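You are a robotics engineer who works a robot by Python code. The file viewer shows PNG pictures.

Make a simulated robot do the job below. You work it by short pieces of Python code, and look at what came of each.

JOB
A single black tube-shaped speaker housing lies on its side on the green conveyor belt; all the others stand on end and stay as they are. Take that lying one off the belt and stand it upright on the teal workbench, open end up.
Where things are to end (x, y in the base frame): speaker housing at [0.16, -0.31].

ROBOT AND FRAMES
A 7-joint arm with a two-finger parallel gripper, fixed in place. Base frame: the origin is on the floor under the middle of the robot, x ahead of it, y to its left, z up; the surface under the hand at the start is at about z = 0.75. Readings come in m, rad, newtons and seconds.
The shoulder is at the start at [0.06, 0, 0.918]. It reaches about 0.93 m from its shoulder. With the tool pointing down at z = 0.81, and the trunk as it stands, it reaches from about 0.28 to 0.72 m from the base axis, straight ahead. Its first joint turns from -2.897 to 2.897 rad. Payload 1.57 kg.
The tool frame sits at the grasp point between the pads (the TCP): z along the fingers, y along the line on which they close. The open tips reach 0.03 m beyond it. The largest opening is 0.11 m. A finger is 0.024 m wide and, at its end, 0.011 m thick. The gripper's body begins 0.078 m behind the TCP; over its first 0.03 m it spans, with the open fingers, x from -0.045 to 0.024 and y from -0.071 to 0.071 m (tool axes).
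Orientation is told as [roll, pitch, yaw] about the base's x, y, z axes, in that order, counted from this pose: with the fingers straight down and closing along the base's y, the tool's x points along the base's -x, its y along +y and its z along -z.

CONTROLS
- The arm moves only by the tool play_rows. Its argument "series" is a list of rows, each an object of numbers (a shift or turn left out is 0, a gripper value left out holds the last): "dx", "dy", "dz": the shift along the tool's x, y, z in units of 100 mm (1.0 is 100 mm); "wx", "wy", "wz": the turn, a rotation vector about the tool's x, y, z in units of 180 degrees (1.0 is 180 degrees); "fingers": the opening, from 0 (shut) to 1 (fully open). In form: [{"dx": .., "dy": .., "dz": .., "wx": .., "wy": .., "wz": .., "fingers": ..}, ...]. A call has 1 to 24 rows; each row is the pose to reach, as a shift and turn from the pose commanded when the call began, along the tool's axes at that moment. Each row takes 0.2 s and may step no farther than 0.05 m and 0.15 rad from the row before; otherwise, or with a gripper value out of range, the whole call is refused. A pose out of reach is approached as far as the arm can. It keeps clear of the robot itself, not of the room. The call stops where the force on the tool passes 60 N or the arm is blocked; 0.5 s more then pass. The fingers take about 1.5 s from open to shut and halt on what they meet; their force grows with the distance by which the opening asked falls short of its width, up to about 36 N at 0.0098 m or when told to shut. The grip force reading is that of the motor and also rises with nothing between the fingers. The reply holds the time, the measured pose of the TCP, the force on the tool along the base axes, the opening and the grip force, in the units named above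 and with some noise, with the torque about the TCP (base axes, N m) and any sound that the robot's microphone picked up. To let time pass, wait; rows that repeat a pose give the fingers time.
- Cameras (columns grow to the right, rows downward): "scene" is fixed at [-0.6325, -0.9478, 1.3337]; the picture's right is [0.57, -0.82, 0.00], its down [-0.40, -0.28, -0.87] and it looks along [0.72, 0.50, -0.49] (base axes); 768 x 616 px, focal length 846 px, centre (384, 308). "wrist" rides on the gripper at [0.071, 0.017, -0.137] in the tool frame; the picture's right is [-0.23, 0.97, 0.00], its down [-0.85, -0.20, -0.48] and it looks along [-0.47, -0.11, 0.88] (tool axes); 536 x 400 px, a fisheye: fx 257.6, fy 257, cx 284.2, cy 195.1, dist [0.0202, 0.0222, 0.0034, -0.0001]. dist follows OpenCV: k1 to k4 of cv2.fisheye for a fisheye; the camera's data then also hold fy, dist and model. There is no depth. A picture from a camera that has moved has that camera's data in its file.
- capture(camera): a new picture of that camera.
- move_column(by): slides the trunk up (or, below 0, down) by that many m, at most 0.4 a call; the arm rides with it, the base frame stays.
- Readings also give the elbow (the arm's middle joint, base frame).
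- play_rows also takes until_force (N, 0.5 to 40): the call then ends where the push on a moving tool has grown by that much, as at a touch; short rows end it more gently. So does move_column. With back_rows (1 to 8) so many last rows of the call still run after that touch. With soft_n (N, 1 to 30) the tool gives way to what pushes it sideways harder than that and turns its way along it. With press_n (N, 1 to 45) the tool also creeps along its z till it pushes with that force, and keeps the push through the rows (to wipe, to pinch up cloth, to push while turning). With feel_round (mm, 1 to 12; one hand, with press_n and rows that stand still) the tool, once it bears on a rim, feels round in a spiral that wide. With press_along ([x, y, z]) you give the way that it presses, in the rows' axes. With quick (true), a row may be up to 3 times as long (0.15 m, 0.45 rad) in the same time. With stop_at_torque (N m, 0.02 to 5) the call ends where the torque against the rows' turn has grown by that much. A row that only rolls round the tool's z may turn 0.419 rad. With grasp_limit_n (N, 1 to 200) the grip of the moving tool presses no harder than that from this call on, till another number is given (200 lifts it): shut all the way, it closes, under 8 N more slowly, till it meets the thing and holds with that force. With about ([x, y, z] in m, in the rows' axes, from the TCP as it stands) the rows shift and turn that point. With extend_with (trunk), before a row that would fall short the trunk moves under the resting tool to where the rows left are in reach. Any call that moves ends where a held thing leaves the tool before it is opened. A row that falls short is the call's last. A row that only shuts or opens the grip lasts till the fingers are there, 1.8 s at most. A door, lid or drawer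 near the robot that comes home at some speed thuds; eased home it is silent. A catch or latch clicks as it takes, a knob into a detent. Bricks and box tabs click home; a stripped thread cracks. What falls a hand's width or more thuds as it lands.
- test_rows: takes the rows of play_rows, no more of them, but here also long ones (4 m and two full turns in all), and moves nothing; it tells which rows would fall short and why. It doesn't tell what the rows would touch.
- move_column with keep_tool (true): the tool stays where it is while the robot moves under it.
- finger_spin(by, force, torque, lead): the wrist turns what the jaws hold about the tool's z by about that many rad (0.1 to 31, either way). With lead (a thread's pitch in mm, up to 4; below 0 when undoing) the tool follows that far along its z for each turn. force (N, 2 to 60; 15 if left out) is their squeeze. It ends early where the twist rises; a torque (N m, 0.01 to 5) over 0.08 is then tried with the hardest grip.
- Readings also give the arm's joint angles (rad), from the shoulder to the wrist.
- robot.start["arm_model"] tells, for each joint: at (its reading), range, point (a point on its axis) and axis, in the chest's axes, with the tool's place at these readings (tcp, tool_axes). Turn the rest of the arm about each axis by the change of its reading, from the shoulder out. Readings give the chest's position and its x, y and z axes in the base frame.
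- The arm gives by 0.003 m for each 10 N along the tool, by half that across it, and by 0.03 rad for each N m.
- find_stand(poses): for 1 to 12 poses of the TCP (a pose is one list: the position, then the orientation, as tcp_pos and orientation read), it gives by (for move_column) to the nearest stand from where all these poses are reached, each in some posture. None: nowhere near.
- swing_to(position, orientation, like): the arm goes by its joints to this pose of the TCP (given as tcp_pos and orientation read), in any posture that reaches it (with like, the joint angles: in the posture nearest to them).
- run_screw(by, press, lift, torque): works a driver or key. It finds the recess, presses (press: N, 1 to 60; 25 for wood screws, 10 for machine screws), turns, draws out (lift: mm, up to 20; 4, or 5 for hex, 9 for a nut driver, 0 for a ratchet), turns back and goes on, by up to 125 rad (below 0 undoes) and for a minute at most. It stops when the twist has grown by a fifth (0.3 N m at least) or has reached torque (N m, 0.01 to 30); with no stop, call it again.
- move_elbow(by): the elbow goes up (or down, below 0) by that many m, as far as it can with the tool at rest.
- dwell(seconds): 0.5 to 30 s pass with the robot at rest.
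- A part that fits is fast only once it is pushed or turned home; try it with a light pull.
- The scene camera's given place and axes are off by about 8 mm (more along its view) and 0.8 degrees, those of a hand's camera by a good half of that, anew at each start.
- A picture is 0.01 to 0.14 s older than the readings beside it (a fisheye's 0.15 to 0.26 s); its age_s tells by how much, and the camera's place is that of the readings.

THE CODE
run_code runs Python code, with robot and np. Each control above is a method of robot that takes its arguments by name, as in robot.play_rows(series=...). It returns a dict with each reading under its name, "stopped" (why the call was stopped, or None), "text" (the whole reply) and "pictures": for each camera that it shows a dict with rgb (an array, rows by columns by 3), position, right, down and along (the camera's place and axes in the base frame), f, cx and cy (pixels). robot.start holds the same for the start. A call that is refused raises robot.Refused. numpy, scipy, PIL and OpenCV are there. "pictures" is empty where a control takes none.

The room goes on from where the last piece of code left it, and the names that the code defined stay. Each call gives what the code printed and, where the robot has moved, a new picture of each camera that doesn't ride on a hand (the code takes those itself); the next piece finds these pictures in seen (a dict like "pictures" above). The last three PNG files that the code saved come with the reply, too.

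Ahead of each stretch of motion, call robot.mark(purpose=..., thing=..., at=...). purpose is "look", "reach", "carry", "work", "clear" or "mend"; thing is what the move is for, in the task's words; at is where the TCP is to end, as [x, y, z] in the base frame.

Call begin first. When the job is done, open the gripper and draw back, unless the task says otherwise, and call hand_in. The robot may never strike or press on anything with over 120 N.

Request:
begin()

```text
The code runs in /workdir/runs/start0.
time: 0.0
tcp_pos: [-0.2545, -0.397, 0.9869]
orientation: [0.0, 0.001, 0.0]
contact_force: [1.0, 0.2, 0.3]
moment: [-0.01, 0.0, -0.01]
grip_width: 0.1099
gripper_force: 0.0
joint angles: [2.243, 0.232, 0.202, 1.145, -0.014, 1.562, -2.227]
elbow: [-0.0273, -0.1073, 1.1974]
trunk travel left (down, up): [-0.325, 0.265]
chest position: [0.0001, -0.0002, 0.9181]
chest axes: [[1.0, 0.0, 0.0001], [0.0, 1.0, 0.0], [-0.0001, 0.0, 1.0]]
at 0 s; pictures: scene
```

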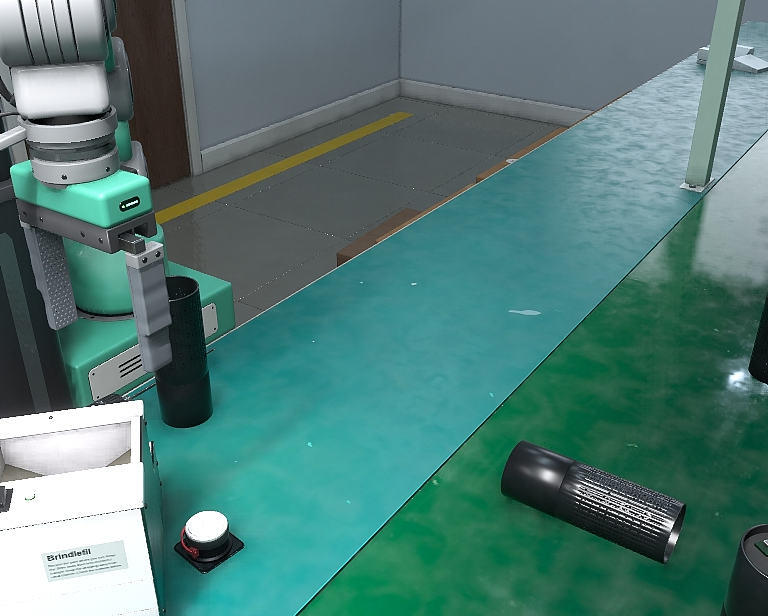

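```python
from PIL import Image
import cv2, json
print(robot.start.keys())
print(robot.start['arm_model'])
s=robot.capture(camera='scene'); w=robot.capture(camera='wrist')
print(s['text']); 
S=s['pictures']['scene']; W=w['pictures']['wrist']
print({k:v for k,v in S.items() if k!='rgb'})
print({k:v for k,v in W.items() if k!='rgb'})
Image.fromarray(S['rgb']).resize((1536,1232),Image.LANCZOS).save('s.png')
Image.fromarray(W['rgb']).resize((1072,800),Image.LANCZOS).save('w.png')
Image.fromarray(S['rgb'][400:600,470:720]).resize((1250,1000),Image.BICUBIC).save('c.png')
```

```text
dict_keys(['stopped', 'text', 'time', 'tcp_pos', 'orientation', 'contact_force', 'moment', 'grip_width', 'gripper_force', 'joint angles', 'elbow', 'trunk travel left (down, up)', 'chest position', 'chest axes', 'pictures', 'arm_model'])
{'at': [2.24222, 0.2323, 0.20246, 1.14424, -0.01466, 1.56242, -2.22739], 'range': [[-2.86234, 2.86234], [-1.46608, 2.05949], [-0.45379, 1.65806], [0.03491, 2.56563], [-1.46608, 1.46608], [-2.00713, 2.00713], [-3.00197, 3.00197]], 'point': [[0.0601, 0.0, -0.164], [0.0601, 0.0, 0.0001], [0.0377, -0.0282, 0.1523], [-0.0242, -0.1061, 0.2785], [-0.2066, -0.3356, 0.3132], [-0.2538, -0.3968, 0.3126], [-0.2538, -0.3969, 0.2426]], 'axis': [[-0.0001, 0.0, -1.0], [0.783, -0.6221, 0.0], [0.783, -0.6221, 0.0], [0.783, -0.6221, 0.0], [0.0051, 0.0064, -1.0], [0.792, -0.6106, 0.0001], [0.0, -0.0002, -1.0]], 'slides': [False, False, False, False, False, False, False], 'tcp': [-0.2538, -0.3969, 0.0696], 'tool_axes': [[-1.0, 0.0001, 0.0], [0.0001, 1.0, -0.0002], [0.0, -0.0002, -1.0]]}
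taken
{'position': array([-0.6325, -0.9478,  1.3337]), 'right': array([ 0.5681, -0.8229,  0.    ]), 'down': array([-0.4036, -0.2786, -0.8715]), 'along': array([ 0.7172,  0.4951, -0.4905]), 'f': 846.2, 'cx': 384.0, 'cy': 308.0, 'age_s': 0.025}
{'position': array([-0.3258, -0.38  ,  1.1233]), 'right': array([ 2.275e-01,  9.738e-01, -2.000e-04]), 'down': array([ 0.8539, -0.1995,  0.4806]), 'along': array([ 0.468 , -0.1095, -0.8769]), 'f': 257.6, 'cx': 284.2, 'cy': 195.1, 'fy': 257.0, 'dist': array([ 0.0202,  0.0222,  0.0034, -0.0001]), 'model': 'fisheye', 'age_s': 0.257}
at 0 s; pictures: s.png, w.png, c.png
```

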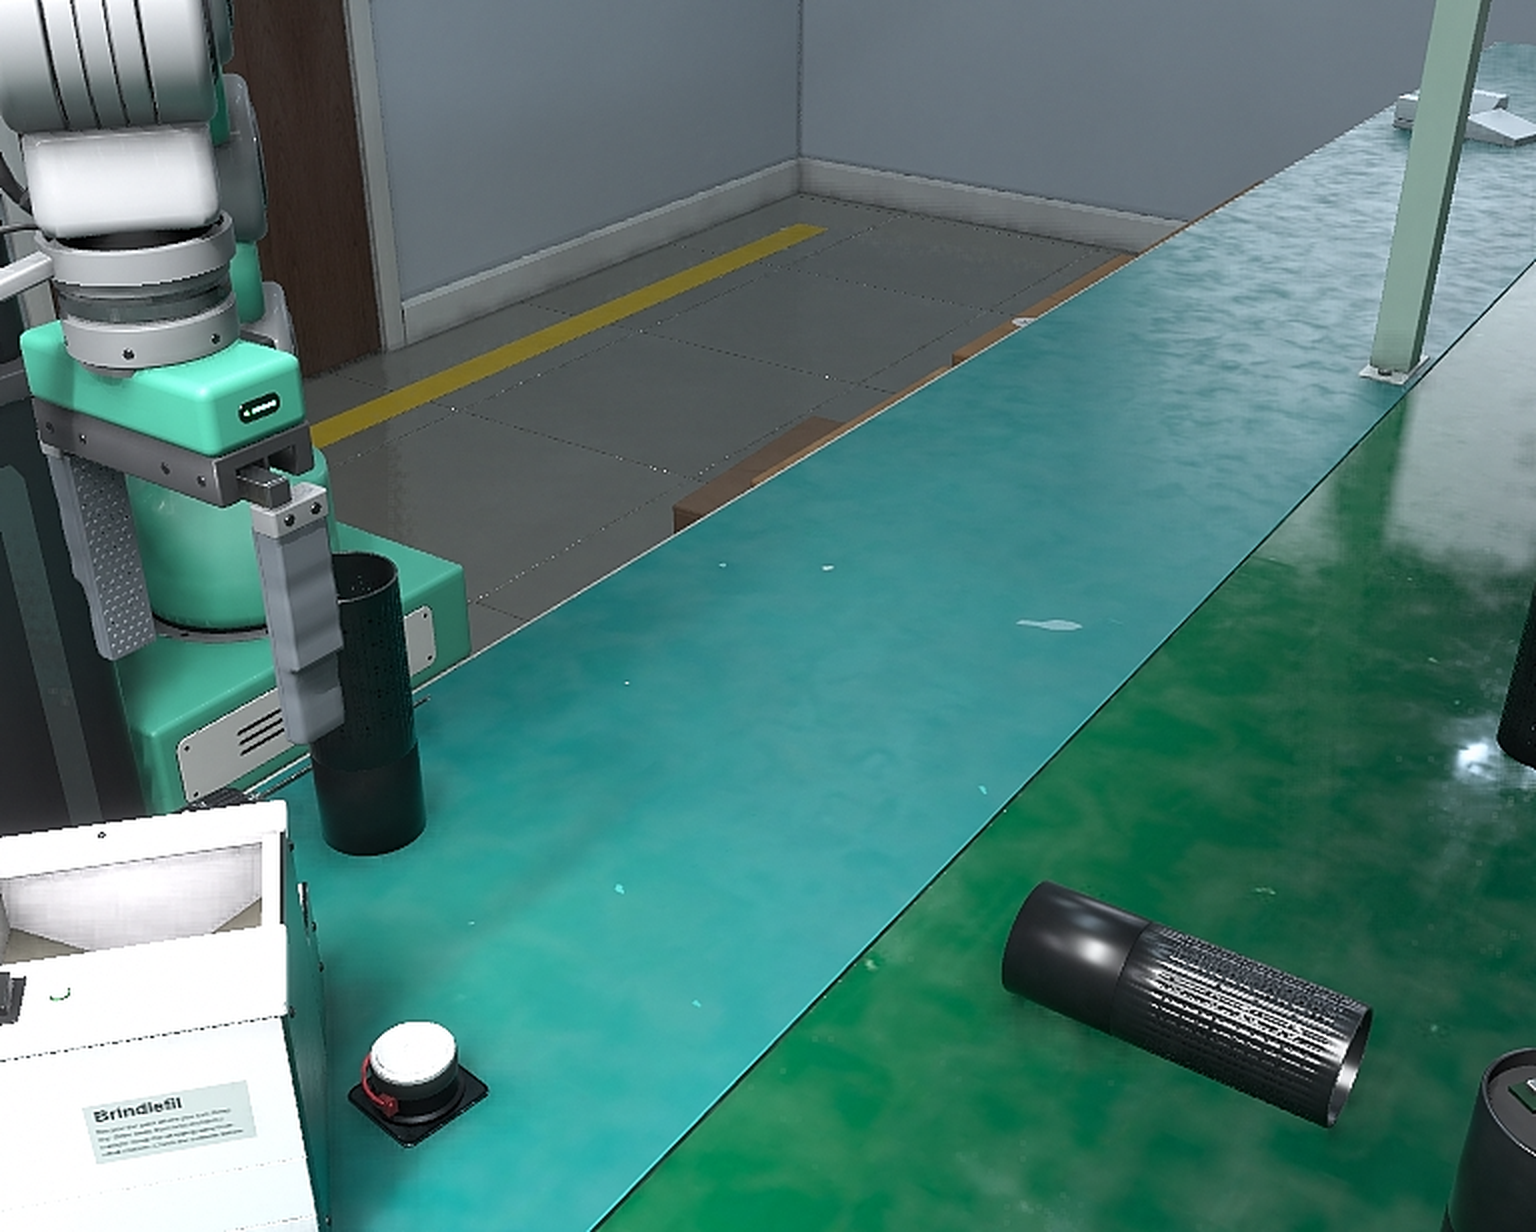

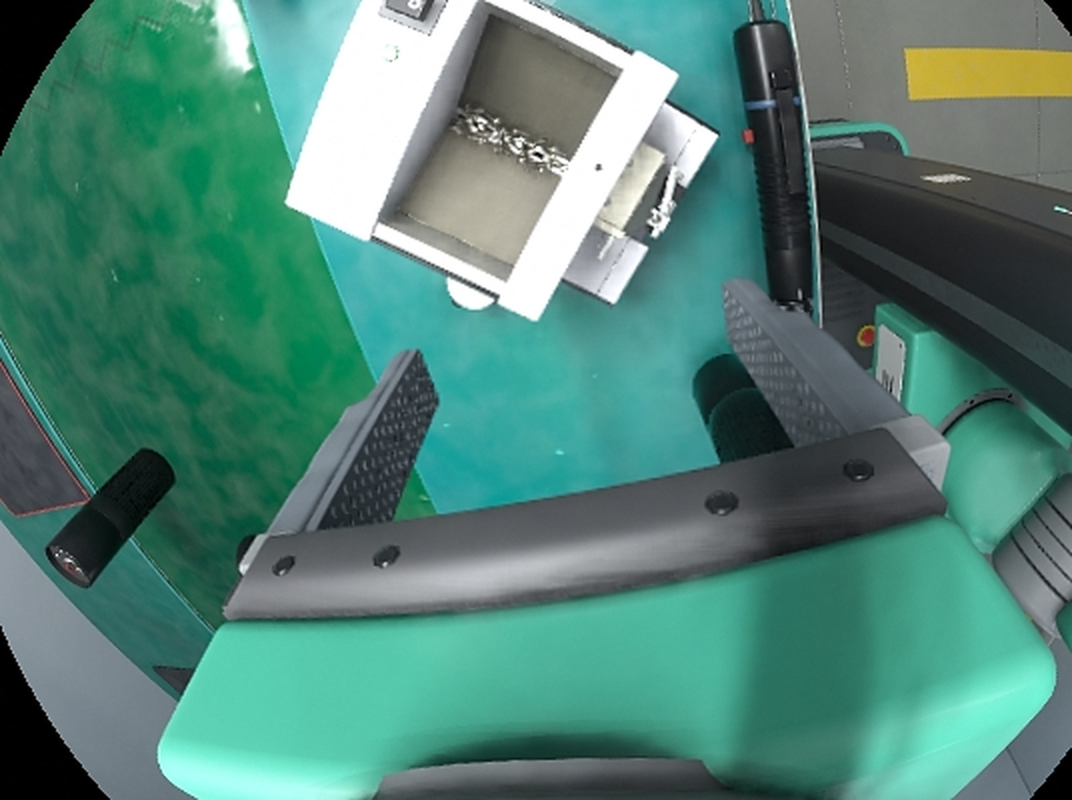

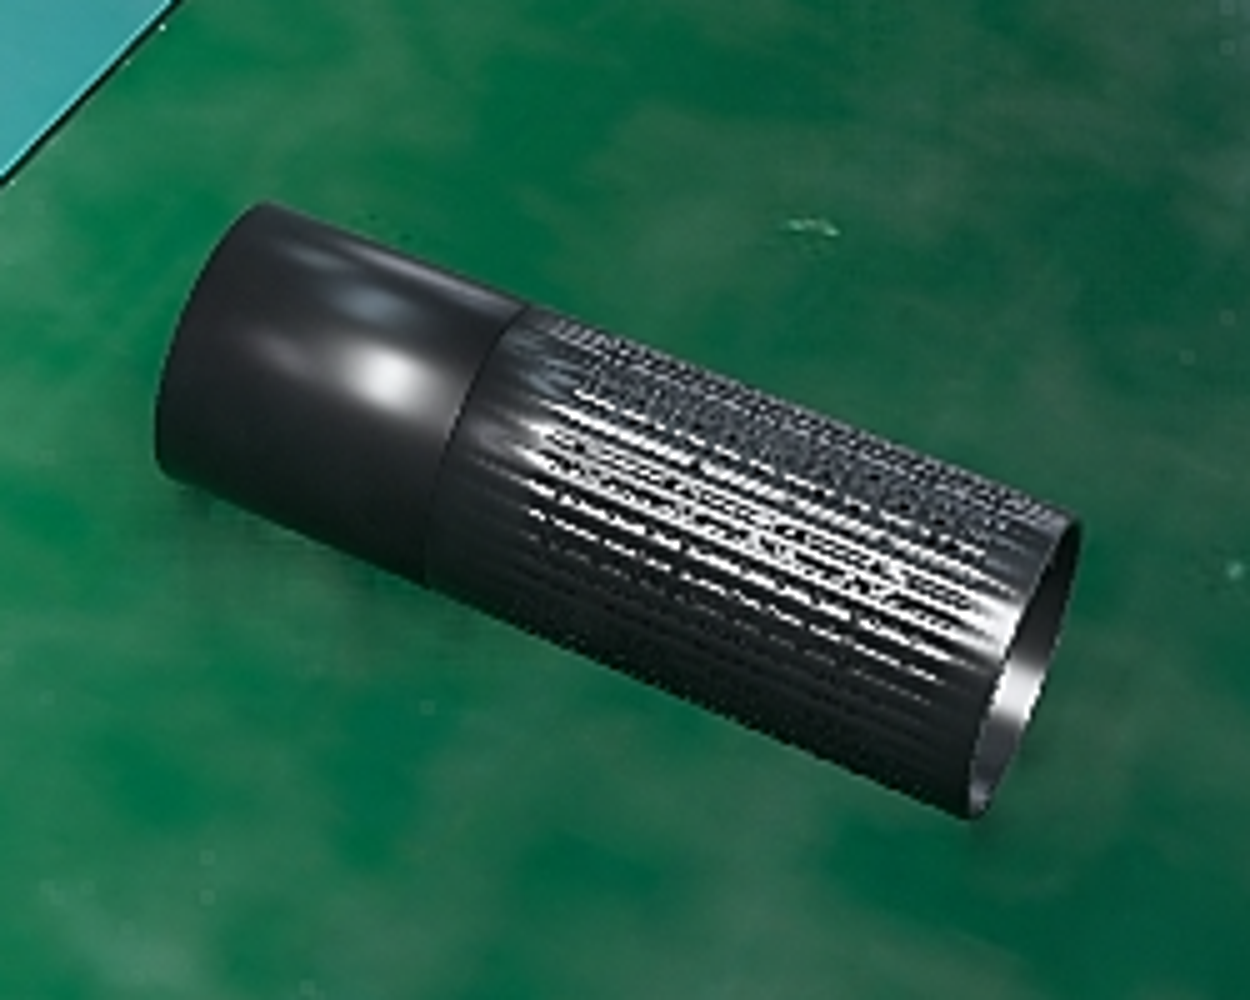

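```python
def ray(C,u,v):
    if C.get('model')=='fisheye':
        K=np.array([[C['f'],0,C['cx']],[0,C['fy'],C['cy']],[0,0,1.]])
        x,y=(u-C['cx'])/C['f'],(v-C['cy'])/C['fy']
        td=np.hypot(x,y); th=td; k=C['dist']
        for i in range(30):
            th=td/(1+k[0]*th**2+k[1]*th**4+k[2]*th**6+k[3]*th**8)
        d=np.array([x/td*np.sin(th),y/td*np.sin(th),np.cos(th)])
    else:
        d=np.array([(u-C['cx'])/C['f'],(v-C['cy'])/C['f'],1.])
    r=d[0]*np.array(C['right'])+d[1]*np.array(C['down'])+d[2]*np.array(C['along'])
    return r/np.linalg.norm(r)
def bp(C,u,v,z):
    r=ray(C,u,v); p=np.array(C['position']); return p+r*(z-p[2])/r[2]
def proj(C,P):
    P=np.atleast_2d(P)-np.array(C['position'])
    x,y,z=P@np.array(C['right']),P@np.array(C['down']),P@np.array(C['along'])
    if C.get('model')=='fisheye':
        r=np.hypot(x,y); th=np.arctan2(r,z); k=C['dist']
        td=th*(1+k[0]*th**2+k[1]*th**4+k[2]*th**6+k[3]*th**8)
        return np.c_[C['cx']+C['f']*td*x/r, C['cy']+C['fy']*td*y/r]
    return np.c_[C['cx']+C['f']*x/z, C['cy']+C['f']*y/z]
for n,(u,v) in dict(closed=(513,467),open=(675,533),standing_base=(187,415),edge1=(300,612),edge2=(700,197),benchback1=(235,328),benchback2=(566,128),post=(697,187),spk=(208,550),st2=(765,370)).items():
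    print(n,[bp(S,u,v,z).round(3) for z in (0.75,0.78)])
print(proj(S,[0.16,-0.31,0.75]), proj(S,[0.16,-0.31,0.93]))
for n,(u,v) in dict(tubeb=(75,235),tubet=(35,282),tube2=(125,275),standb=(360,195),edge1=(122,0),edge2=(215,255)).items():
    print(n,[bp(W,u,v,z).round(3) for z in (0.75,0.93)])
```

```text
closed [array([ 0.017, -0.665,  0.75 ]), array([-0.016, -0.679,  0.78 ])]
open [array([ 0.018, -0.836,  0.75 ]), array([-0.015, -0.842,  0.78 ])]
standing_base [array([-0.114, -0.315,  0.75 ]), array([-0.14 , -0.347,  0.78 ])]
edge1 [array([-0.258, -0.602,  0.75 ]), array([-0.277, -0.619,  0.78 ])]
edge2 [array([ 0.892, -0.6  ,  0.75 ]), array([ 0.813, -0.618,  0.78 ])]
benchback1 [array([ 0.061, -0.224,  0.75 ]), array([ 0.026, -0.262,  0.78 ])]
benchback2 [array([ 1.138, -0.226,  0.75 ]), array([ 1.047, -0.263,  0.78 ])]
post [array([ 0.939, -0.58 ,  0.75 ]), array([ 0.858, -0.599,  0.78 ])]
spk [array([-0.251, -0.485,  0.75 ]), array([-0.271, -0.509,  0.78 ])]
st2 [array([ 0.361, -0.838,  0.75 ]), array([ 0.31 , -0.844,  0.78 ])]
[[330.04787835 316.06137983]] [[325.64613921 194.05506113]]
tubeb [array([-0.134, -0.928,  0.75 ]), array([-0.226, -0.664,  0.93 ])]
tubet [array([ 0.006, -1.307,  0.75 ]), array([-0.154, -0.86 ,  0.93 ])]
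tube2 [array([ 0.001, -0.853,  0.75 ]), array([-0.156, -0.625,  0.93 ])]
standb [array([-0.097, -0.301,  0.75 ]), array([-0.208, -0.339,  0.93 ])]
edge1 [array([-0.501, -0.585,  0.75 ]), array([-0.416, -0.486,  0.93 ])]
edge2 [array([-0.025, -0.591,  0.75 ]), array([-0.17 , -0.489,  0.93 ])]
at 0 s; pictures: none, as the robot has not moved
```

```python
from scipy.optimize import least_squares
from scipy.spatial import ConvexHull
ims=[robot.capture(camera='scene')['pictures']['scene']['rgb'].astype(float) for i in range(6)]
SA=np.mean(ims,0)
print([np.abs(i-ims[0])[430:570,490:700].mean().round(2) for i in ims])
def cylpts(a,b,r,n=90):
    a=np.array(a);b=np.array(b);d=(b-a)/np.linalg.norm(b-a)
    e=np.cross(d,[0.1,0.2,1]) if abs(d[2])<0.9 else np.cross(d,[1,0,0]); e/=np.linalg.norm(e); f=np.cross(d,e)
    t=np.linspace(0,2*np.pi,n,endpoint=False); c=r*(np.outer(np.cos(t),e)+np.outer(np.sin(t),f))
    return np.vstack([a+c,b+c])
def sd(px,pts):
    h=ConvexHull(px); return (pts@h.equations[:,:2].T+h.equations[:,2]).max(1)
sub=SA[420:580,485:705]
big=cv2.resize(sub,None,fx=4,fy=4,interpolation=cv2.INTER_CUBIC)
g=big[...,1]-big[...,0]
m=(g<28).astype(np.uint8)
m=cv2.morphologyEx(m,cv2.MORPH_OPEN,np.ones((5,5)))
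cs,_=cv2.findContours(m,cv2.RETR_EXTERNAL,cv2.CHAIN_APPROX_NONE)
c=max(cs,key=cv2.contourArea)[:,0,:]
pts=(c+0.5)/4-0.5+[485,420]
for z0 in (0.74,0.75,0.76):
    def res(p):
        x,y,th,L,r=p; d=np.array([np.cos(th),np.sin(th),0]); ce=np.array([x,y,z0+r])
        return sd(proj(S,cylpts(ce-d*L/2,ce+d*L/2,r)),pts[::4])
    o=least_squares(res,[-0.015,-0.76,-np.pi/2,0.165,0.03],loss='soft_l1',f_scale=0.5)
    print(z0,o.x.round(4),np.degrees(o.x[2]),np.std(o.fun))
vis=np.clip(big,0,255).astype(np.uint8).copy()
for p in c: vis[p[1],p[0]]=(255,0,0)
x,y,th,L,r=o.x; d=np.array([np.cos(th),np.sin(th),0]); ce=np.array([x,y,z0+r])
for p in proj(S,cylpts(ce-d*L/2,ce+d*L/2,r)):
    q=((p-[485,420]+0.5)*4-0.5).round().astype(int); cv2.circle(vis,tuple(map(int,q)),1,(255,255,0),-1)
Image.fromarray(vis).save('c.png')
Image.fromarray(np.clip(SA[260:440,130:250]*1.8,0,255).astype(np.uint8)).resize((720,1080),Image.BICUBIC).save('d.png')
Image.fromarray(np.clip(SA[260:616,660:768]*1.5,0,255).astype(np.uint8)).resize((324,1068),Image.BICUBIC).save('e.png')
```

```text
[np.float64(0.0), np.float64(0.8), np.float64(0.79), np.float64(0.79), np.float64(0.79), np.float64(0.79)]
0.74 [-0.0037 -0.7578 -1.5678  0.1643  0.0293] -89.8257205722141 0.4745004765948243
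0.75 [-0.0143 -0.761  -1.5678  0.1615  0.0288] -89.82572044738254 0.47450048607449863
0.76 [-0.0249 -0.7642 -1.5678  0.1588  0.0283] -89.82572035777709 0.4745004931988576
at 0 s; pictures: c.png, d.png, e.png
```

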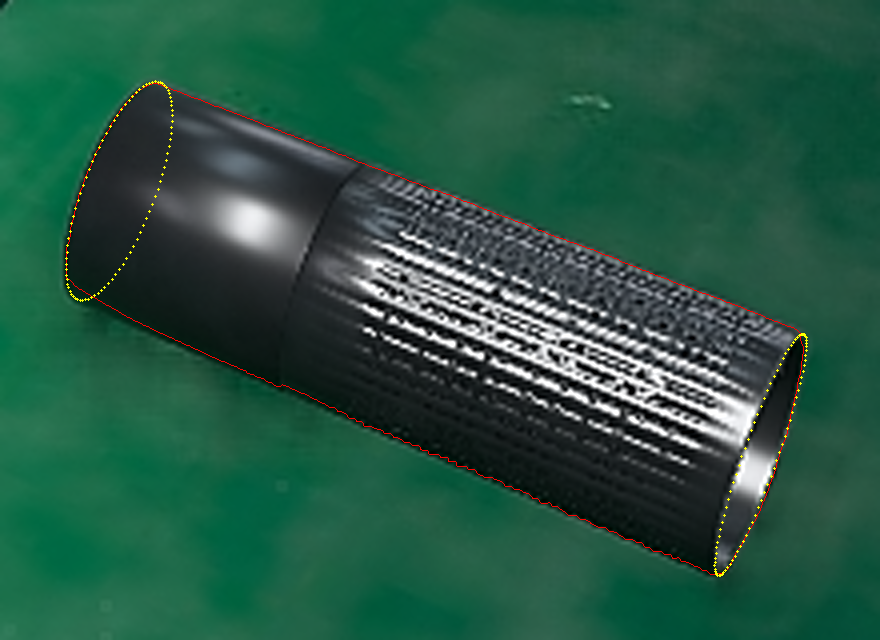

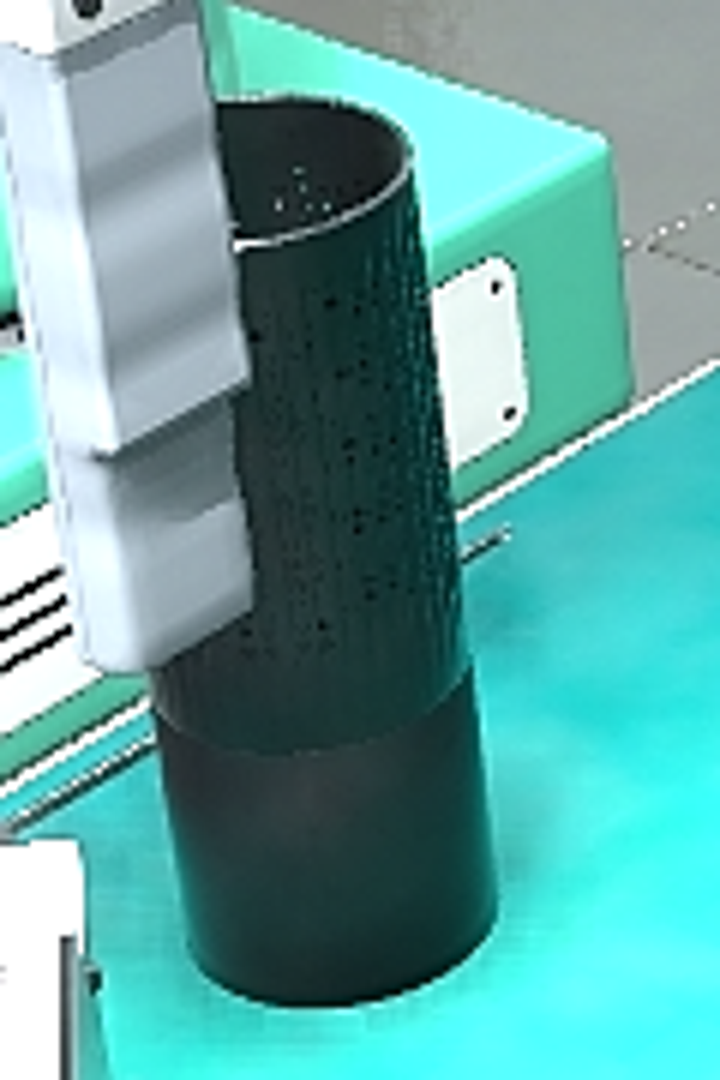

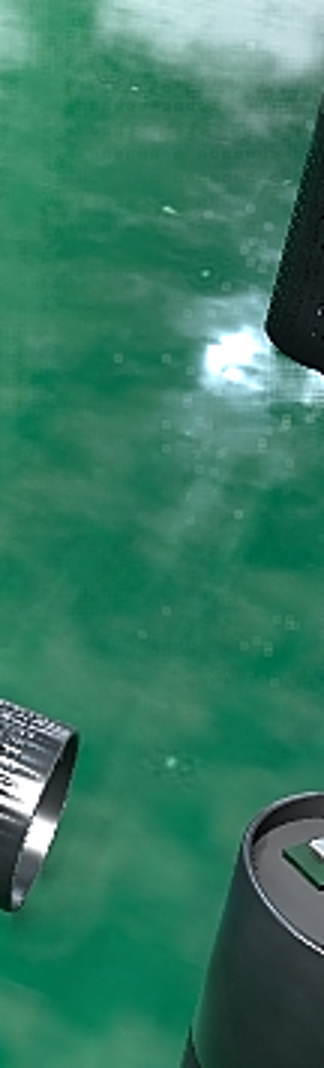

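```python
from scipy.spatial.transform import Rotation as Rot, Slerp
R0=np.diag([-1.,1,-1])
def R_of(o): return Rot.from_euler('xyz',o).as_matrix()@R0
def ori(R): return Rot.from_matrix(R@R0.T).as_euler('xyz')
def toolR(az,al):
    # az: azimuth of the tube's open end when lying; al: lean of the fingers toward that azimuth; camera toward the closed end
    d=np.array([np.cos(np.radians(az)),np.sin(np.radians(az)),0]); a=np.radians(al)
    z=d*np.sin(a)+np.array([0,0,-np.cos(a)]); x=-(d*np.cos(a)+np.array([0,0,np.sin(a)]))
    return np.c_[x,np.cross(z,x),z]
def pose(p,R): return [float(v) for v in list(p)+list(ori(R))]
for y in (-0.71,-0.74,-0.76,-0.79):
  for al in (-20,0,10,20,25,30,35,45):
    r=robot.find_stand(poses=[pose([-0.014,y,0.787],toolR(-90,al))])
    print(y,al,r['text'][:100].replace('\n',' | '))
```

```text
-0.71 -20 by: None
-0.71 0 by: None
-0.71 10 by: None
-0.71 20 by: 0.1
-0.71 25 by: 0.1
-0.71 30 by: 0.0
-0.71 35 by: 0.0
-0.71 45 by: 0.0
-0.74 -20 by: None
-0.74 0 by: None
-0.74 10 by: None
-0.74 20 by: None
-0.74 25 by: 0.1
-0.74 30 by: 0.0
-0.74 35 by: 0.0
-0.74 45 by: 0.0
-0.76 -20 by: None
-0.76 0 by: None
-0.76 10 by: None
-0.76 20 by: None
-0.76 25 by: None
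-0.76 30 by: 0.0
-0.76 35 by: 0.0
-0.76 45 by: 0.0
-0.79 -20 by: None
-0.79 0 by: None
-0.79 10 by: None
-0.79 20 by: None
-0.79 25 by: None
-0.79 30 by: None
-0.79 35 by: None
-0.79 45 by: 0.0
at 0 s; pictures: scene
```

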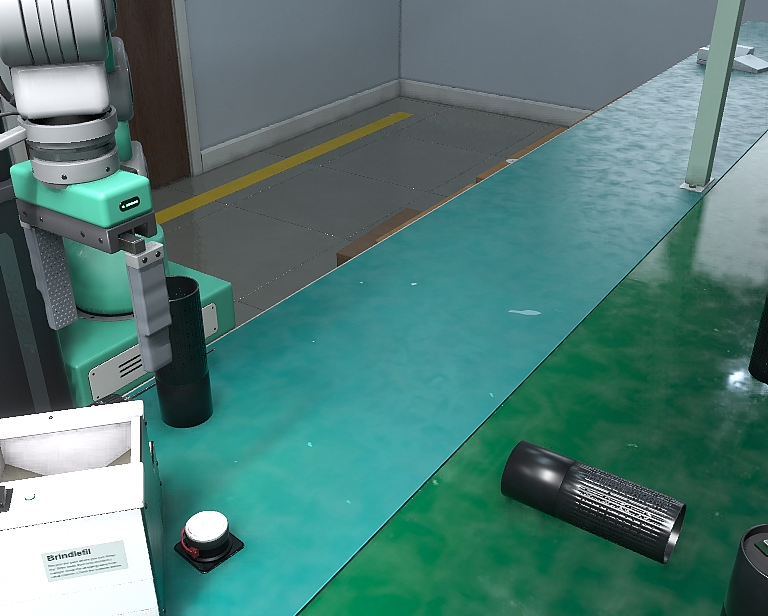

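```python
AM=robot.start['arm_model']; q0=np.array(AM['at']); lim=np.array(AM['range'])
PT=np.array(AM['point']); AX=np.array(AM['axis']); AX/=np.linalg.norm(AX,axis=1)[:,None]
def fk(q,h=0.9181):
    R=np.eye(3); t=np.zeros(3); P=[]
    for i in range(7):
        P.append(R@PT[i]+t+[0,0,h])
        Ri=Rot.from_rotvec(AX[i]*(q[i]-q0[i])).as_matrix()
        t=R@(PT[i]-Ri@PT[i])+t; R=R@Ri
    return R@np.array(AM['tcp'])+t+[0,0,h], R@np.array(AM['tool_axes']).T, np.array(P)
def ik(p,R,qi,h=0.9181):
    def f(q):
        pp,RR,_=fk(q,h)
        return np.r_[(pp-p)*10,Rot.from_matrix(RR@R.T).as_rotvec()*2,(q-qi)*0.02]
    o=least_squares(f,np.clip(qi,lim[:,0]+0.051,lim[:,1]-0.051),bounds=(lim[:,0]+0.05,lim[:,1]-0.05))
    return o.x,np.linalg.norm(o.fun[:3])/10,np.linalg.norm(o.fun[3:6])/2
def upR(az,al):
    d=np.array([np.cos(np.radians(az)),np.sin(np.radians(az)),0])
    return Rot.from_rotvec(np.cross(d,[0,0,1])*np.pi/2).as_matrix()@toolR(az,al)
np.set_printoptions(precision=3,suppress=True,linewidth=150)
qg,e1,e2=ik(np.array([-0.014,-0.755,0.787]),toolR(-90,35),np.array([1.67,1.0,0.2,0.3,0,1.0,0])); print(qg,e1,e2)
for az,pm in [(-90,(0.12,-0.48)),(-120,(0.11,-0.46)),(-150,(0.11,-0.45)),(-180,(0.12,-0.43))]:
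  for g in (25,40):
    pm3=np.r_[pm,0.787]
    a,e1,e2=ik(pm3,toolR(az,35),qg); b,e3,e4=ik(pm3,toolR(az,-g),a)
    print(az,g,'set',a,round(e1,4),'regrip',b,round(e3,4),round(e4,3))
    for az2 in (-120,-150,-180):
        c,e5,e6=ik(np.array([0.16,-0.31,0.84]),upR(az2,-g),b)
        print('      ',az2,c,round(e5,4),round(e6,3),np.abs(a-qg).sum()+np.abs(b-a).sum()+np.abs(c-b).sum(), fk(c)[2][5])
```

```text
[ 1.703  0.666  0.548  0.661 -0.095  0.658 -0.05 ] 2.446359010465394e-05 0.00016465912751168906
-90 25 set [ 1.371 -0.338  0.716  1.898  0.118  0.262  0.134] 0.0 regrip [ 1.543  0.84  -0.173  1.334 -0.625  1.565  0.65 ] 0.0011 0.013
       -120 [0.207 0.004 0.217 2.516 1.259 0.44  1.307] 0.0 0.0 16.30860104264535 [ 0.27  -0.119  0.943]
       -150 [ 0.384  0.524 -0.222  2.331  1.416  0.761  1.283] 0.0019 0.014 14.898097880164835 [ 0.348 -0.199  0.944]
       -180 [ 0.584  0.603 -0.232  2.132  1.416  1.001  1.364] 0.0263 0.198 14.271384917817224 [ 0.345 -0.28   0.957]
-90 40 set [ 1.371 -0.338  0.716  1.898  0.118  0.262  0.134] 0.0 regrip [ 1.452  0.897  0.185  0.816  0.21   1.945 -0.104] 0.0001 0.001
       -120 [ 0.373 -0.39   0.448  2.353  1.082  0.54   1.034] 0.0 0.0 16.05959981983502 [ 0.253 -0.149  0.996]
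       -150 [ 0.472 -0.078  0.525  1.939  1.295  0.839  1.153] 0.0 0.0 15.3440878915555 [ 0.321 -0.217  0.996]
       -180 [ 0.642  0.539 -0.225  2.052  1.416  1.083  1.275] 0.0057 0.043 14.73859738218874 [ 0.338 -0.303  0.998]
-120 25 set [ 1.12  -0.282  0.752  1.807  0.548  0.426  0.632] 0.0 regrip [ 1.7    0.756 -0.054  1.354 -1.107  1.389  1.462] 0.0003 0.003
       -120 [ 1.116 -0.636  1.608  0.624 -1.416  1.957  2.567] 0.0767 0.89 17.112524100395838 [ 0.288 -0.292  1.131]
       -150 [ 0.384  0.522 -0.218  2.329  1.416  0.761  1.283] 0.0019 0.014 16.781503502753033 [ 0.348 -0.199  0.944]
       -180 [ 0.584  0.603 -0.232  2.132  1.416  1.001  1.364] 0.0263 0.198 15.995317457212144 [ 0.345 -0.28   0.957]
-120 40 set [ 1.12  -0.282  0.752  1.807  0.548  0.426  0.632] 0.0 regrip [ 1.753  0.938 -0.229  1.385 -1.416  1.339  1.718] 0.0189 0.178
       -120 [ 1.064  0.607 -0.404  1.734 -1.416  1.957  2.773] 0.0972 0.883 14.874836157585559 [ 0.348 -0.361  1.118]
       -150 [ 1.149  0.654 -0.404  1.741 -1.406  1.957  2.952] 0.0682 0.717 14.93949891810007 [ 0.32  -0.392  1.094]
       -180 [ 0.642  0.542 -0.232  2.055  1.416  1.083  1.275] 0.0057 0.043 17.367398838717147 [ 0.338 -0.303  0.998]
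-150 25 set [ 1.007 -0.083  0.809  1.502  0.871  0.724  0.954] 0.0 regrip [ 1.77   0.399  0.311  1.421 -0.911  1.159  1.667] 0.0001 0.001
       -120 [ 0.206 -0.074  0.343  2.447  1.269  0.447  1.286] 0.0 0.0 15.707269643037863 [ 0.27  -0.119  0.943]
       -150 [ 0.384  0.515 -0.205  2.323  1.416  0.761  1.283] 0.0019 0.014 15.366139023328902 [ 0.348 -0.199  0.944]
       -180 [ 0.584  0.603 -0.231  2.131  1.416  1.001  1.364] 0.0263 0.198 14.767574651995583 [ 0.345 -0.28   0.957]
-150 40 set [ 1.007 -0.083  0.809  1.502  0.871  0.724  0.954] 0.0 regrip [ 1.875  0.886 -0.206  1.489 -1.416  1.113  2.025] 0.0029 0.029
       -120 [ 1.13  -0.612  1.608  0.624 -1.416  1.957  2.526] 0.0673 0.673 17.46130789918673 [ 0.286 -0.3    1.122]
       -150 [ 1.164 -0.537  1.608  0.643 -1.416  1.957  2.952] 0.0341 0.557 17.758953260755415 [ 0.281 -0.321  1.088]
       -180 [ 0.642  0.542 -0.232  2.055  1.416  1.083  1.275] 0.0057 0.043 16.97309807573134 [ 0.338 -0.303  0.998]
-180 25 set [0.983 0.189 0.785 1.172 1.212 1.036 1.093] 0.0 regrip [ 1.79   0.034  0.562  1.604 -0.732  0.906  1.946] 0.0 0.0
       -120 [ 0.204 -0.169  0.488  2.367  1.283  0.457  1.255] 0.0 0.0 15.096353440973548 [ 0.27  -0.119  0.943]
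       -150 [ 0.384  0.51  -0.196  2.318  1.416  0.761  1.283] 0.0019 0.014 15.626713879375618 [ 0.348 -0.199  0.944]
       -180 [ 0.584  0.602 -0.23   2.131  1.416  1.001  1.364] 0.0263 0.198 15.235125995877231 [ 0.345 -0.28   0.957]
-180 40 set [0.983 0.189 0.785 1.172 1.212 1.036 1.093] 0.0 regrip [ 1.945  0.207  0.515  1.573 -1.064  0.817  2.018] 0.0 0.0
       -120 [ 0.375 -0.306  0.316  2.425  1.069  0.527  1.058] 0.0001 0.0 16.36062372424215 [ 0.253 -0.149  0.996]
       -150 [0.475 0.051 0.283 2.087 1.256 0.827 1.204] 0.0 0.0 15.358321068880294 [ 0.321 -0.217  0.996]
       -180 [ 0.642  0.538 -0.223  2.051  1.416  1.083  1.275] 0.0057 0.043 16.18143742189884 [ 0.338 -0.303  0.998]
at 0 s; pictures: none, as the robot has not moved
```

```python
def mkrows(p0,Rc,poses):
    rows=[]
    for P in poses:
        d=Rc.T@(np.array(P[0])-p0)/0.1; w=Rot.from_matrix(Rc.T@P[1]).as_rotvec()/np.pi
        r=dict(dx=d[0],dy=d[1],dz=d[2],wx=w[0],wy=w[1],wz=w[2])
        if len(P)>2 and P[2] is not None: r['fingers']=P[2]
        rows.append({k:float(v) for k,v in r.items()})
    return rows
def dirv(az): return np.array([np.cos(np.radians(az)),np.sin(np.radians(az)),0])
def tiltR(az,al,t): return Rot.from_rotvec(np.cross(dirv(az),[0,0,1])*np.radians(t)).as_matrix()@toolR(az,al)
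pc=np.array(robot.start['tcp_pos']); Rc=R_of(robot.start['orientation'])
G=np.array([-0.014,-0.755,0.789]); RG=toolR(-90,35)
T=np.array([0.16,-0.31,0.75])
for az,az2,g,dm in [(-80,-80,40,0.09),(-90,-90,40,0.09),(-100,-100,40,0.09),(-90,-110,40,0.11),(-100,-120,35,0.11),(-110,-110,35,0.09),(-120,-120,35,0.09),(-130,-130,35,0.09)]:
    M=T+dirv(az)*dm+[0,0,0.039]; F=T+[0,0,0.09]
    P=[(G-0.1*RG[:,2],RG),(G,RG),(G+[0,0.01,0.04],RG),(M+[0,0,0.04],toolR(az,35)),(M,toolR(az,35)),(M,toolR(az,0)),(M,toolR(az,-g)),
       (M+[0,0,0.05],tiltR(az,-g,20)),((M+F)/2+[0,0,0.06],tiltR((az+az2)/2,-g,55)),(F+[0,0,0.03],tiltR(az2,-g,90)),(F,tiltR(az2,-g,90)),(F-0.03*tiltR(az2,-g,90)[:,2]+[0,0,0.12],tiltR(az2,-g,80))]
    r=robot.test_rows(series=mkrows(pc,Rc,P))
    print(az,az2,g,dm,r['text'])
    q=q0.copy(); q=qg.copy(); tot=0
    for i,(p,R) in enumerate(P):
        qn,e1,e2=ik(p,R,q); tot+=np.abs(qn-q).sum(); q=qn
        if i in (4,6,10,11): print('   ',i,q,round(e1,4),round(e2,3))
    print('   tot',tot)
```

```text
-80 -80 40 0.09 would fall short: row 1, 2, 3, 4, 5, 6, 7, 9, 10, 11, 12 (row 1: joint 4, 5 at its end (1 is at the shoulder); short by 0.222 m and 0.925 rad; the last pose is in reach with the trunk moved by -0.15 m; with extend_with the robot looks for a place from which the rows are in reach)
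    4 [ 1.203 -0.535  0.646  2.181  0.114  0.247  0.131] 0.0 0.0
    6 [ 1.27   0.526  0.448  1.076  0.362  1.8   -0.257] 0.0 0.0
    10 [ 0.841 -1.416  0.839  2.516  0.453  0.383  0.204] 0.0017 0.009
    11 [ 0.788 -1.229  0.588  2.183  0.628  0.896 -0.026] 0.0 0.0
   tot 21.70921871916315
-90 -90 40 0.09 would fall short: row 1, 2, 3, 4, 5, 6, 7, 9, 10, 11, 12 (row 1: joint 4, 5 at its end (1 is at the shoulder); short by 0.222 m and 0.925 rad; the last pose is in reach with the trunk moved by -0.15 m; with extend_with the robot looks for a place from which the rows are in reach)
    4 [ 1.135 -0.525  0.653  2.167  0.254  0.272  0.295] 0.0 0.0
    6 [ 1.497  0.807 -0.228  1.574 -0.992  1.564  1.052] 0.0132 0.126
    10 [ 0.547 -1.12   0.72   2.516  0.771  0.351  0.491] 0.0 0.0
    11 [ 0.517 -1.012  0.439  2.216  0.983  0.834  0.094] 0.0 0.0
   tot 23.606646299838186
-100 -100 40 0.09 would fall short: row 1, 2, 3, 4, 5, 6, 7, 9, 10, 11, 12 (row 1: joint 4, 5 at its end (1 is at the shoulder); short by 0.222 m and 0.925 rad; the last pose is in reach with the trunk moved by 0.15 m; with extend_with the robot looks for a place from which the rows are in reach)
    4 [ 1.075 -0.507  0.664  2.144  0.384  0.316  0.451] 0.0 0.0
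    6 [ 1.61   0.87  -0.228  1.519 -1.416  1.48   1.53 ] 0.0133 0.117
    10 [ 1.072  0.562 -0.404  1.703 -1.416  1.957  2.391] 0.1173 0.994
    11 [ 1.089  0.122 -0.404  1.835 -1.416  1.952  2.184] 0.0766 0.583
   tot 17.68444060149219
-90 -110 40 0.11 would fall short: row 1, 2, 3, 4, 5, 6, 7, 9, 10, 11, 12 (row 1: joint 4, 5 at its end (1 is at the shoulder); short by 0.222 m and 0.925 rad; another posture of the arm reaches the last pose; with extend_with the robot looks for a place from which the rows are in reach)
    4 [ 1.168 -0.474  0.676  2.09   0.235  0.27   0.272] 0.0 0.0
    6 [ 1.331  0.577  0.508  0.91   0.542  1.871 -0.337] 0.0 0.0
    10 [ 0.346 -1.246  1.321  2.007  1.184  0.597  0.633] 0.0 0.0
    11 [ 0.357 -0.965  0.869  1.792  1.416  0.862  0.193] 0.0 0.0
   tot 23.17387917787124
-100 -120 35 0.11 would fall short: row 1, 2, 3, 4, 5, 6, 7, 9, 10, 11, 12 (row 1: joint 4, 5 at its end (1 is at the shoulder); short by 0.222 m and 0.925 rad; another posture of the arm reaches the last pose; with extend_with the robot looks for a place from which the rows are in reach)
    4 [ 1.123 -0.462  0.684  2.075  0.359  0.309  0.418] 0.0 0.0
    6 [ 1.605  0.87  -0.227  1.469 -1.325  1.492  1.447] 0.0092 0.084
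    10 [ 1.05   0.604 -0.404  1.738 -1.416  1.957  2.815] 0.0996 0.941
    11 [ 1.071  0.179 -0.404  1.834 -1.416  1.957  2.558] 0.0626 0.567
   tot 17.840143280051752
-110 -110 35 0.09 would fall short: row 1, 2, 3, 4, 5, 6, 7, 9, 10, 11, 12 (row 1: joint 4, 5 at its end (1 is at the shoulder); short by 0.222 m and 0.925 rad; another posture of the arm reaches the last pose; with extend_with the robot looks for a place from which the rows are in reach)
    4 [ 1.024 -0.485  0.679  2.113  0.502  0.374  0.599] 0.0 0.0
    6 [ 1.677  0.838 -0.215  1.537 -1.416  1.43   1.619] 0.0034 0.03
    10 [ 0.296 -0.434  0.405  2.516  1.088  0.394  1.031] 0.0 0.0
    11 [ 0.275 -0.55   0.125  2.308  1.337  0.76   0.437] 0.0 0.0
   tot 25.862109243520262
-120 -120 35 0.09 would fall short: row 1, 2, 3, 4, 5, 6, 7, 9, 10, 11, 12 (row 1: joint 4, 5 at its end (1 is at the shoulder); short by 0.222 m and 0.925 rad; another posture of the arm reaches the last pose; with extend_with the robot looks for a place from which the rows are in reach)
    4 [ 0.985 -0.458  0.696  2.075  0.606  0.446  0.736] 0.0 0.0
    6 [ 1.751  0.729 -0.05   1.503 -1.411  1.374  1.694] 0.0003 0.002
    10 [ 0.311 -0.152  0.181  2.516  1.13   0.484  1.152] 0.0 0.0
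    11 [ 0.294 -0.303 -0.059  2.31   1.411  0.799  0.54 ] 0.0 0.0
   tot 24.923780631574164
-130 -130 35 0.09 would fall short: row 1, 2, 3, 4, 5, 6, 7, 9, 10, 11, 12 (row 1: joint 4, 5 at its end (1 is at the shoulder); short by 0.222 m and 0.925 rad; the last pose is in reach with the trunk moved by 0.05 m; with extend_with the robot looks for a place from which the rows are in reach)
    4 [ 0.956 -0.43   0.715  2.032  0.696  0.526  0.863] 0.0 0.0
    6 [ 1.818  0.544  0.121  1.559 -1.23   1.303  1.596] 0.0001 0.001
    10 [ 0.342 -0.106  0.306  2.323  1.196  0.601  1.183] 0.0 0.0
    11 [ 0.361 -0.114 -0.228  2.316  1.416  0.841  0.631] 0.0074 0.042
   tot 23.123884173987385
at 0 s; pictures: scene
```

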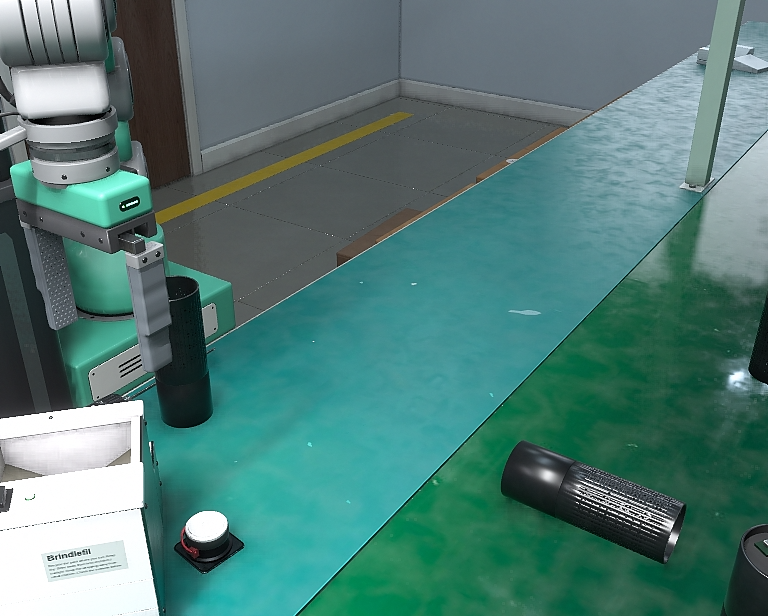

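```python
for g in (20,30,40,50,60):
  for zz in (0.09,0.12):
    out=[]
    for az in (-30,-50,-72,-90,-105,-120,-135,-150,-165):
        r=robot.find_stand(poses=[pose(T+[0,0,zz],tiltR(az,-g,90))])
        out.append(f"{az}:{r['text'].split(':')[1].strip()[:6]}")
    print(g,zz,out)
PG=G-0.1*RG[:,2]
qp,e1,e2=ik(PG,RG,np.array([1.7,0.35,0.45,1.0,-0.1,0.75,-0.05])); print(qp,e1,e2)
for t in np.linspace(0,1,11):
    p,R,P=fk(q0+(qp-q0)*t); print(round(t,1),p,R[:,2],'wrist',P[5])
```

```text
20 0.09 ['-30:None', '-50:None', '-72:None', '-90:None', '-105:-0.1', '-120:0.0', '-135:0.0', '-150:0.1', '-165:0.1']
20 0.12 ['-30:None', '-50:None', '-72:-0.3', '-90:None', '-105:None', '-120:0.0', '-135:0.0', '-150:0.1', '-165:0.2']
30 0.09 ['-30:0.0', '-50:-0.1', '-72:None', '-90:None', '-105:-0.1', '-120:0.0', '-135:0.0', '-150:0.0', '-165:0.1']
30 0.12 ['-30:0.0', '-50:-0.1', '-72:-0.3', '-90:None', '-105:0.2', '-120:0.0', '-135:0.0', '-150:0.0', '-165:0.1']
40 0.09 ['-30:0.0', '-50:-0.1', '-72:None', '-90:None', '-105:0.0', '-120:0.0', '-135:0.0', '-150:0.0', '-165:0.0']
40 0.12 ['-30:0.0', '-50:-0.1', '-72:None', '-90:None', '-105:0.0', '-120:0.0', '-135:0.0', '-150:0.0', '-165:0.0']
50 0.09 ['-30:0.0', '-50:0.0', '-72:None', '-90:None', '-105:0.0', '-120:0.0', '-135:0.0', '-150:0.0', '-165:0.0']
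50 0.12 ['-30:0.0', '-50:0.0', '-72:-0.3', '-90:-0.3', '-105:0.0', '-120:0.0', '-135:0.0', '-150:0.0', '-165:0.0']
60 0.09 ['-30:0.0', '-50:0.0', '-72:0.2', '-90:0.2', '-105:0.0', '-120:0.0', '-135:0.0', '-150:0.0', '-165:0.0']
60 0.12 ['-30:0.0', '-50:0.0', '-72:0.2', '-90:0.1', '-105:0.0', '-120:0.0', '-135:0.0', '-150:0.0', '-165:0.0']
[ 1.718  0.368  0.48   1.012 -0.108  0.673 -0.053] 1.074540514459495e-06 1.40200131475233e-05
0.0 [-0.254 -0.397  0.988] [ 0. -0. -1.] wrist [-0.254 -0.397  1.231]
0.1 [-0.245 -0.432  0.973] [-0.033 -0.051 -0.998] wrist [-0.237 -0.42   1.216]
0.2 [-0.232 -0.467  0.959] [-0.06  -0.106 -0.993] wrist [-0.218 -0.441  1.2  ]
0.3 [-0.216 -0.502  0.946] [-0.079 -0.164 -0.983] wrist [-0.197 -0.462  1.185]
0.4 [-0.197 -0.535  0.933] [-0.091 -0.224 -0.97 ] wrist [-0.175 -0.481  1.169]
0.5 [-0.174 -0.567  0.921] [-0.094 -0.285 -0.954] wrist [-0.151 -0.498  1.153]
0.6 [-0.148 -0.598  0.909] [-0.09  -0.346 -0.934] wrist [-0.126 -0.514  1.136]
0.7 [-0.118 -0.627  0.899] [-0.078 -0.407 -0.91 ] wrist [-0.099 -0.528  1.12 ]
0.8 [-0.086 -0.653  0.889] [-0.059 -0.465 -0.883] wrist [-0.072 -0.54   1.103]
0.9 [-0.051 -0.677  0.88 ] [-0.033 -0.521 -0.853] wrist [-0.043 -0.55   1.087]
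1.0 [-0.014 -0.698  0.871] [-0.    -0.574 -0.819] wrist [-0.014 -0.558  1.07 ]
at 0 s; pictures: scene
```

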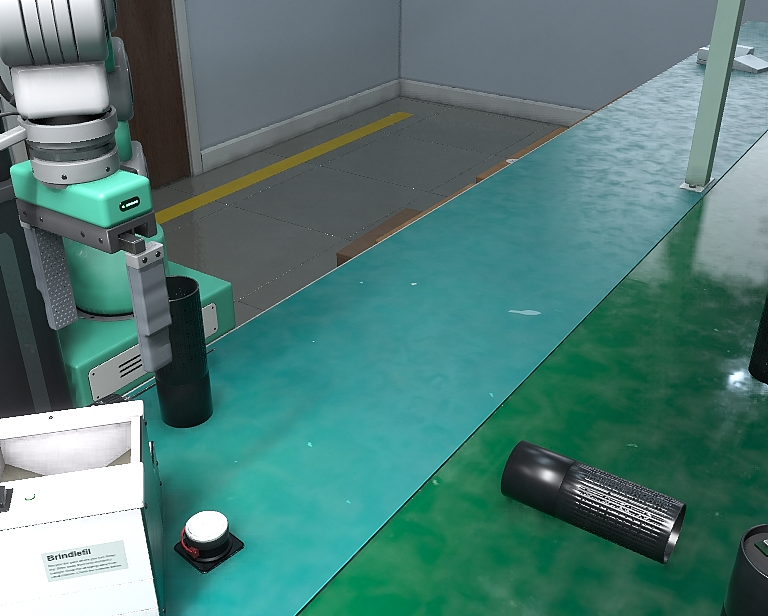

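```python
def tri(obs):
    A=np.zeros((3,3)); b=np.zeros(3)
    for C,u,v in obs:
        r=ray(C,u,v); M=np.eye(3)-np.outer(r,r); A+=M; b+=M@np.array(C['position'])
    X=np.linalg.solve(A,b); return X,[np.linalg.norm(np.cross(X-C['position'],ray(C,u,v))).round(4) for C,u,v in obs]
print('feeder corner',tri([(S,143,401),(W,268,160)]))
print('feeder screw',tri([(S,50.5,417),(W,299,83.3)]))
print('feeder led',tri([(S,30,496),(W,195.5,26.5)]))
print('bench spot',tri([(S,309.5,444),(W,279.7,225.7)]))
print('belt spot',tri([(S,435,481.5),(W,213,248.5)]))
def sm(t): t=np.clip(t,0,1); return t*t*(3-2*t)
def steps(p0,R0_,P):
    ps=[p0]+[x[0] for x in P]; Rs=[R0_]+[x[1] for x in P]
    return max(np.linalg.norm(ps[i+1]-ps[i]) for i in range(len(P))), max(Rot.from_matrix(Rs[i].T@Rs[i+1]).magnitude() for i in range(len(P)))
def ease(t,a=0.25):
    t=np.clip(t,0,1); v=1/(1-a)
    return np.where(t<a,v*t*t/(2*a),np.where(t>1-a,1-v*(1-t)**2/(2*a),v*(t-a/2)))
def bez(pts,t):
    pts=[np.array(p,float) for p in pts]
    while len(pts)>1: pts=[a*(1-t)+b*t for a,b in zip(pts[:-1],pts[1:])]
    return pts[0]
def reach(n,k1,k2,ctrl):
    P=[]
    for i in range(1,n+1):
        t=float(ease(i/n))
        q=q0.copy(); ta=1-(1-t)**k1; tb=t**k2
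        q=q0+(qp-q0)*t; q[1:6]=(q0+(qp-q0)*ta)[1:6]; q[6]=(q0+(qp-q0)*tb)[6]
        _,R,_=fk(q)
        if i==n: R=RG
        P.append((bez([pc]+ctrl+[PG],t),R))
    return P
for k1,k2 in [(1,1),(1.5,1),(2,1),(2,1.3),(3,1.3)]:
    P=reach(20,k1,k2,[[-0.17,-0.50,0.99],PG-0.08*RG[:,2]])
    print(k1,k2,steps(pc,Rc,P),robot.test_rows(series=mkrows(pc,Rc,P+[(G,RG)]))['text'])
```

```text
feeder corner (array([-0.242, -0.416,  0.887]), [np.float64(0.0008), np.float64(0.0008)])
feeder screw (array([-0.307, -0.371,  0.89 ]), [np.float64(0.0001), np.float64(0.0001)])
feeder led (array([-0.381, -0.446,  0.892]), [np.float64(0.0002), np.float64(0.0002)])
bench spot (array([-0.059, -0.451,  0.735]), [np.float64(0.0012), np.float64(0.0012)])
belt spot (array([-0.03 , -0.598,  0.732]), [np.float64(0.001), np.float64(0.001)])
1 1 (np.float64(0.032419443780828325), 0.11945621648975815) every row is in reach
1.5 1 (np.float64(0.032419443780828325), 0.11841987197578291) every row is in reach
2 1 (np.float64(0.032419443780828325), 0.12128366796032863) every row is in reach
2 1.3 (np.float64(0.032419443780828325), 0.14842499337483964) every row is in reach
3 1.3 (np.float64(0.032419443780828325), 0.14865777067304686) every row is in reach
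at 0 s; pictures: scene
```

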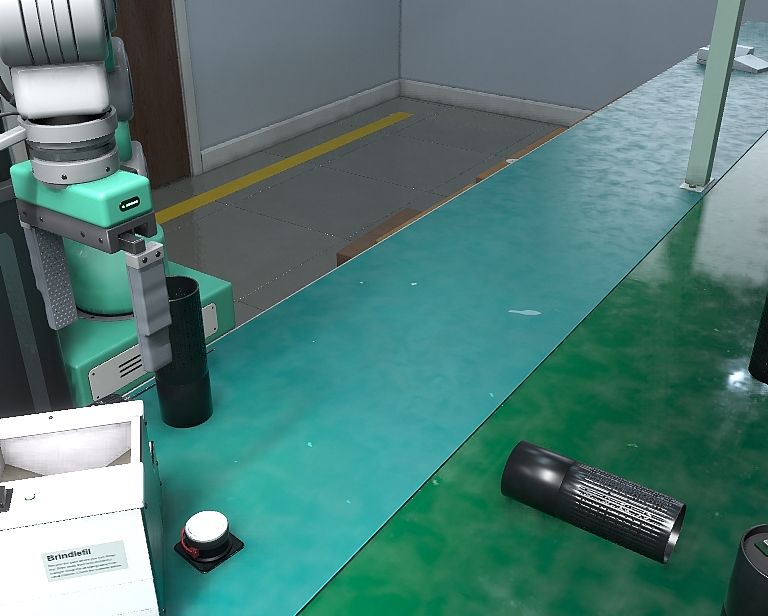

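```python
P=reach(18,1.5,1,[[-0.17,-0.50,0.99],PG-0.08*RG[:,2]])
print(steps(pc,Rc,P))
rows=mkrows(pc,Rc,P)
print(robot.test_rows(series=rows)['text'])
robot.mark(purpose='reach',thing='lying speaker housing',at=[float(v) for v in G])
r=robot.play_rows(series=rows); print(r['text'])
pc,Rc=P[-1][0],P[-1][1]
w=robot.capture(camera='wrist'); w=robot.capture(camera='wrist'); W1=w['pictures']['wrist']
print({k:v for k,v in W1.items() if k!='rgb'})
Image.fromarray(W1['rgb']).resize((1608,1200),Image.LANCZOS).save('w.png')
```

```text
(np.float64(0.03597466049990163), 0.13154398785128746)
every row is in reach
time: 4.1
tcp_pos: [-0.0137, -0.6982, 0.8719]
orientation: [-0.003, -0.614, -1.565]
contact_force: [-0.3, 0.4, 0.6]
moment: [-0.04, -0.03, 0.01]
grip_width: 0.1099
gripper_force: 0.0
joint angles: [1.716, 0.422, 0.347, 1.108, -0.106, 0.651, -0.059]
elbow: [0.0319, -0.1964, 1.1475]
joints allow a turn about the tool's z of: [2.967, -2.967]
trunk travel left (down, up): [-0.325, 0.265]
chest position: [0.0002, -0.0002, 0.9181]
chest axes: [[1.0, 0.0, 0.0], [0.0, 1.0, 0.0], [0.0, 0.0, 1.0]]
{'position': array([ 0.002, -0.563,  0.942]), 'right': array([ 0.975, -0.181,  0.129]), 'down': array([-0.196, -0.424,  0.884]), 'along': array([-0.106, -0.887, -0.449]), 'f': 257.6, 'cx': 284.2, 'cy': 195.1, 'fy': 257.0, 'dist': array([ 0.02 ,  0.022,  0.003, -0.   ]), 'model': 'fisheye', 'age_s': 0.257}
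at 4 s; pictures: scene, w.png
```

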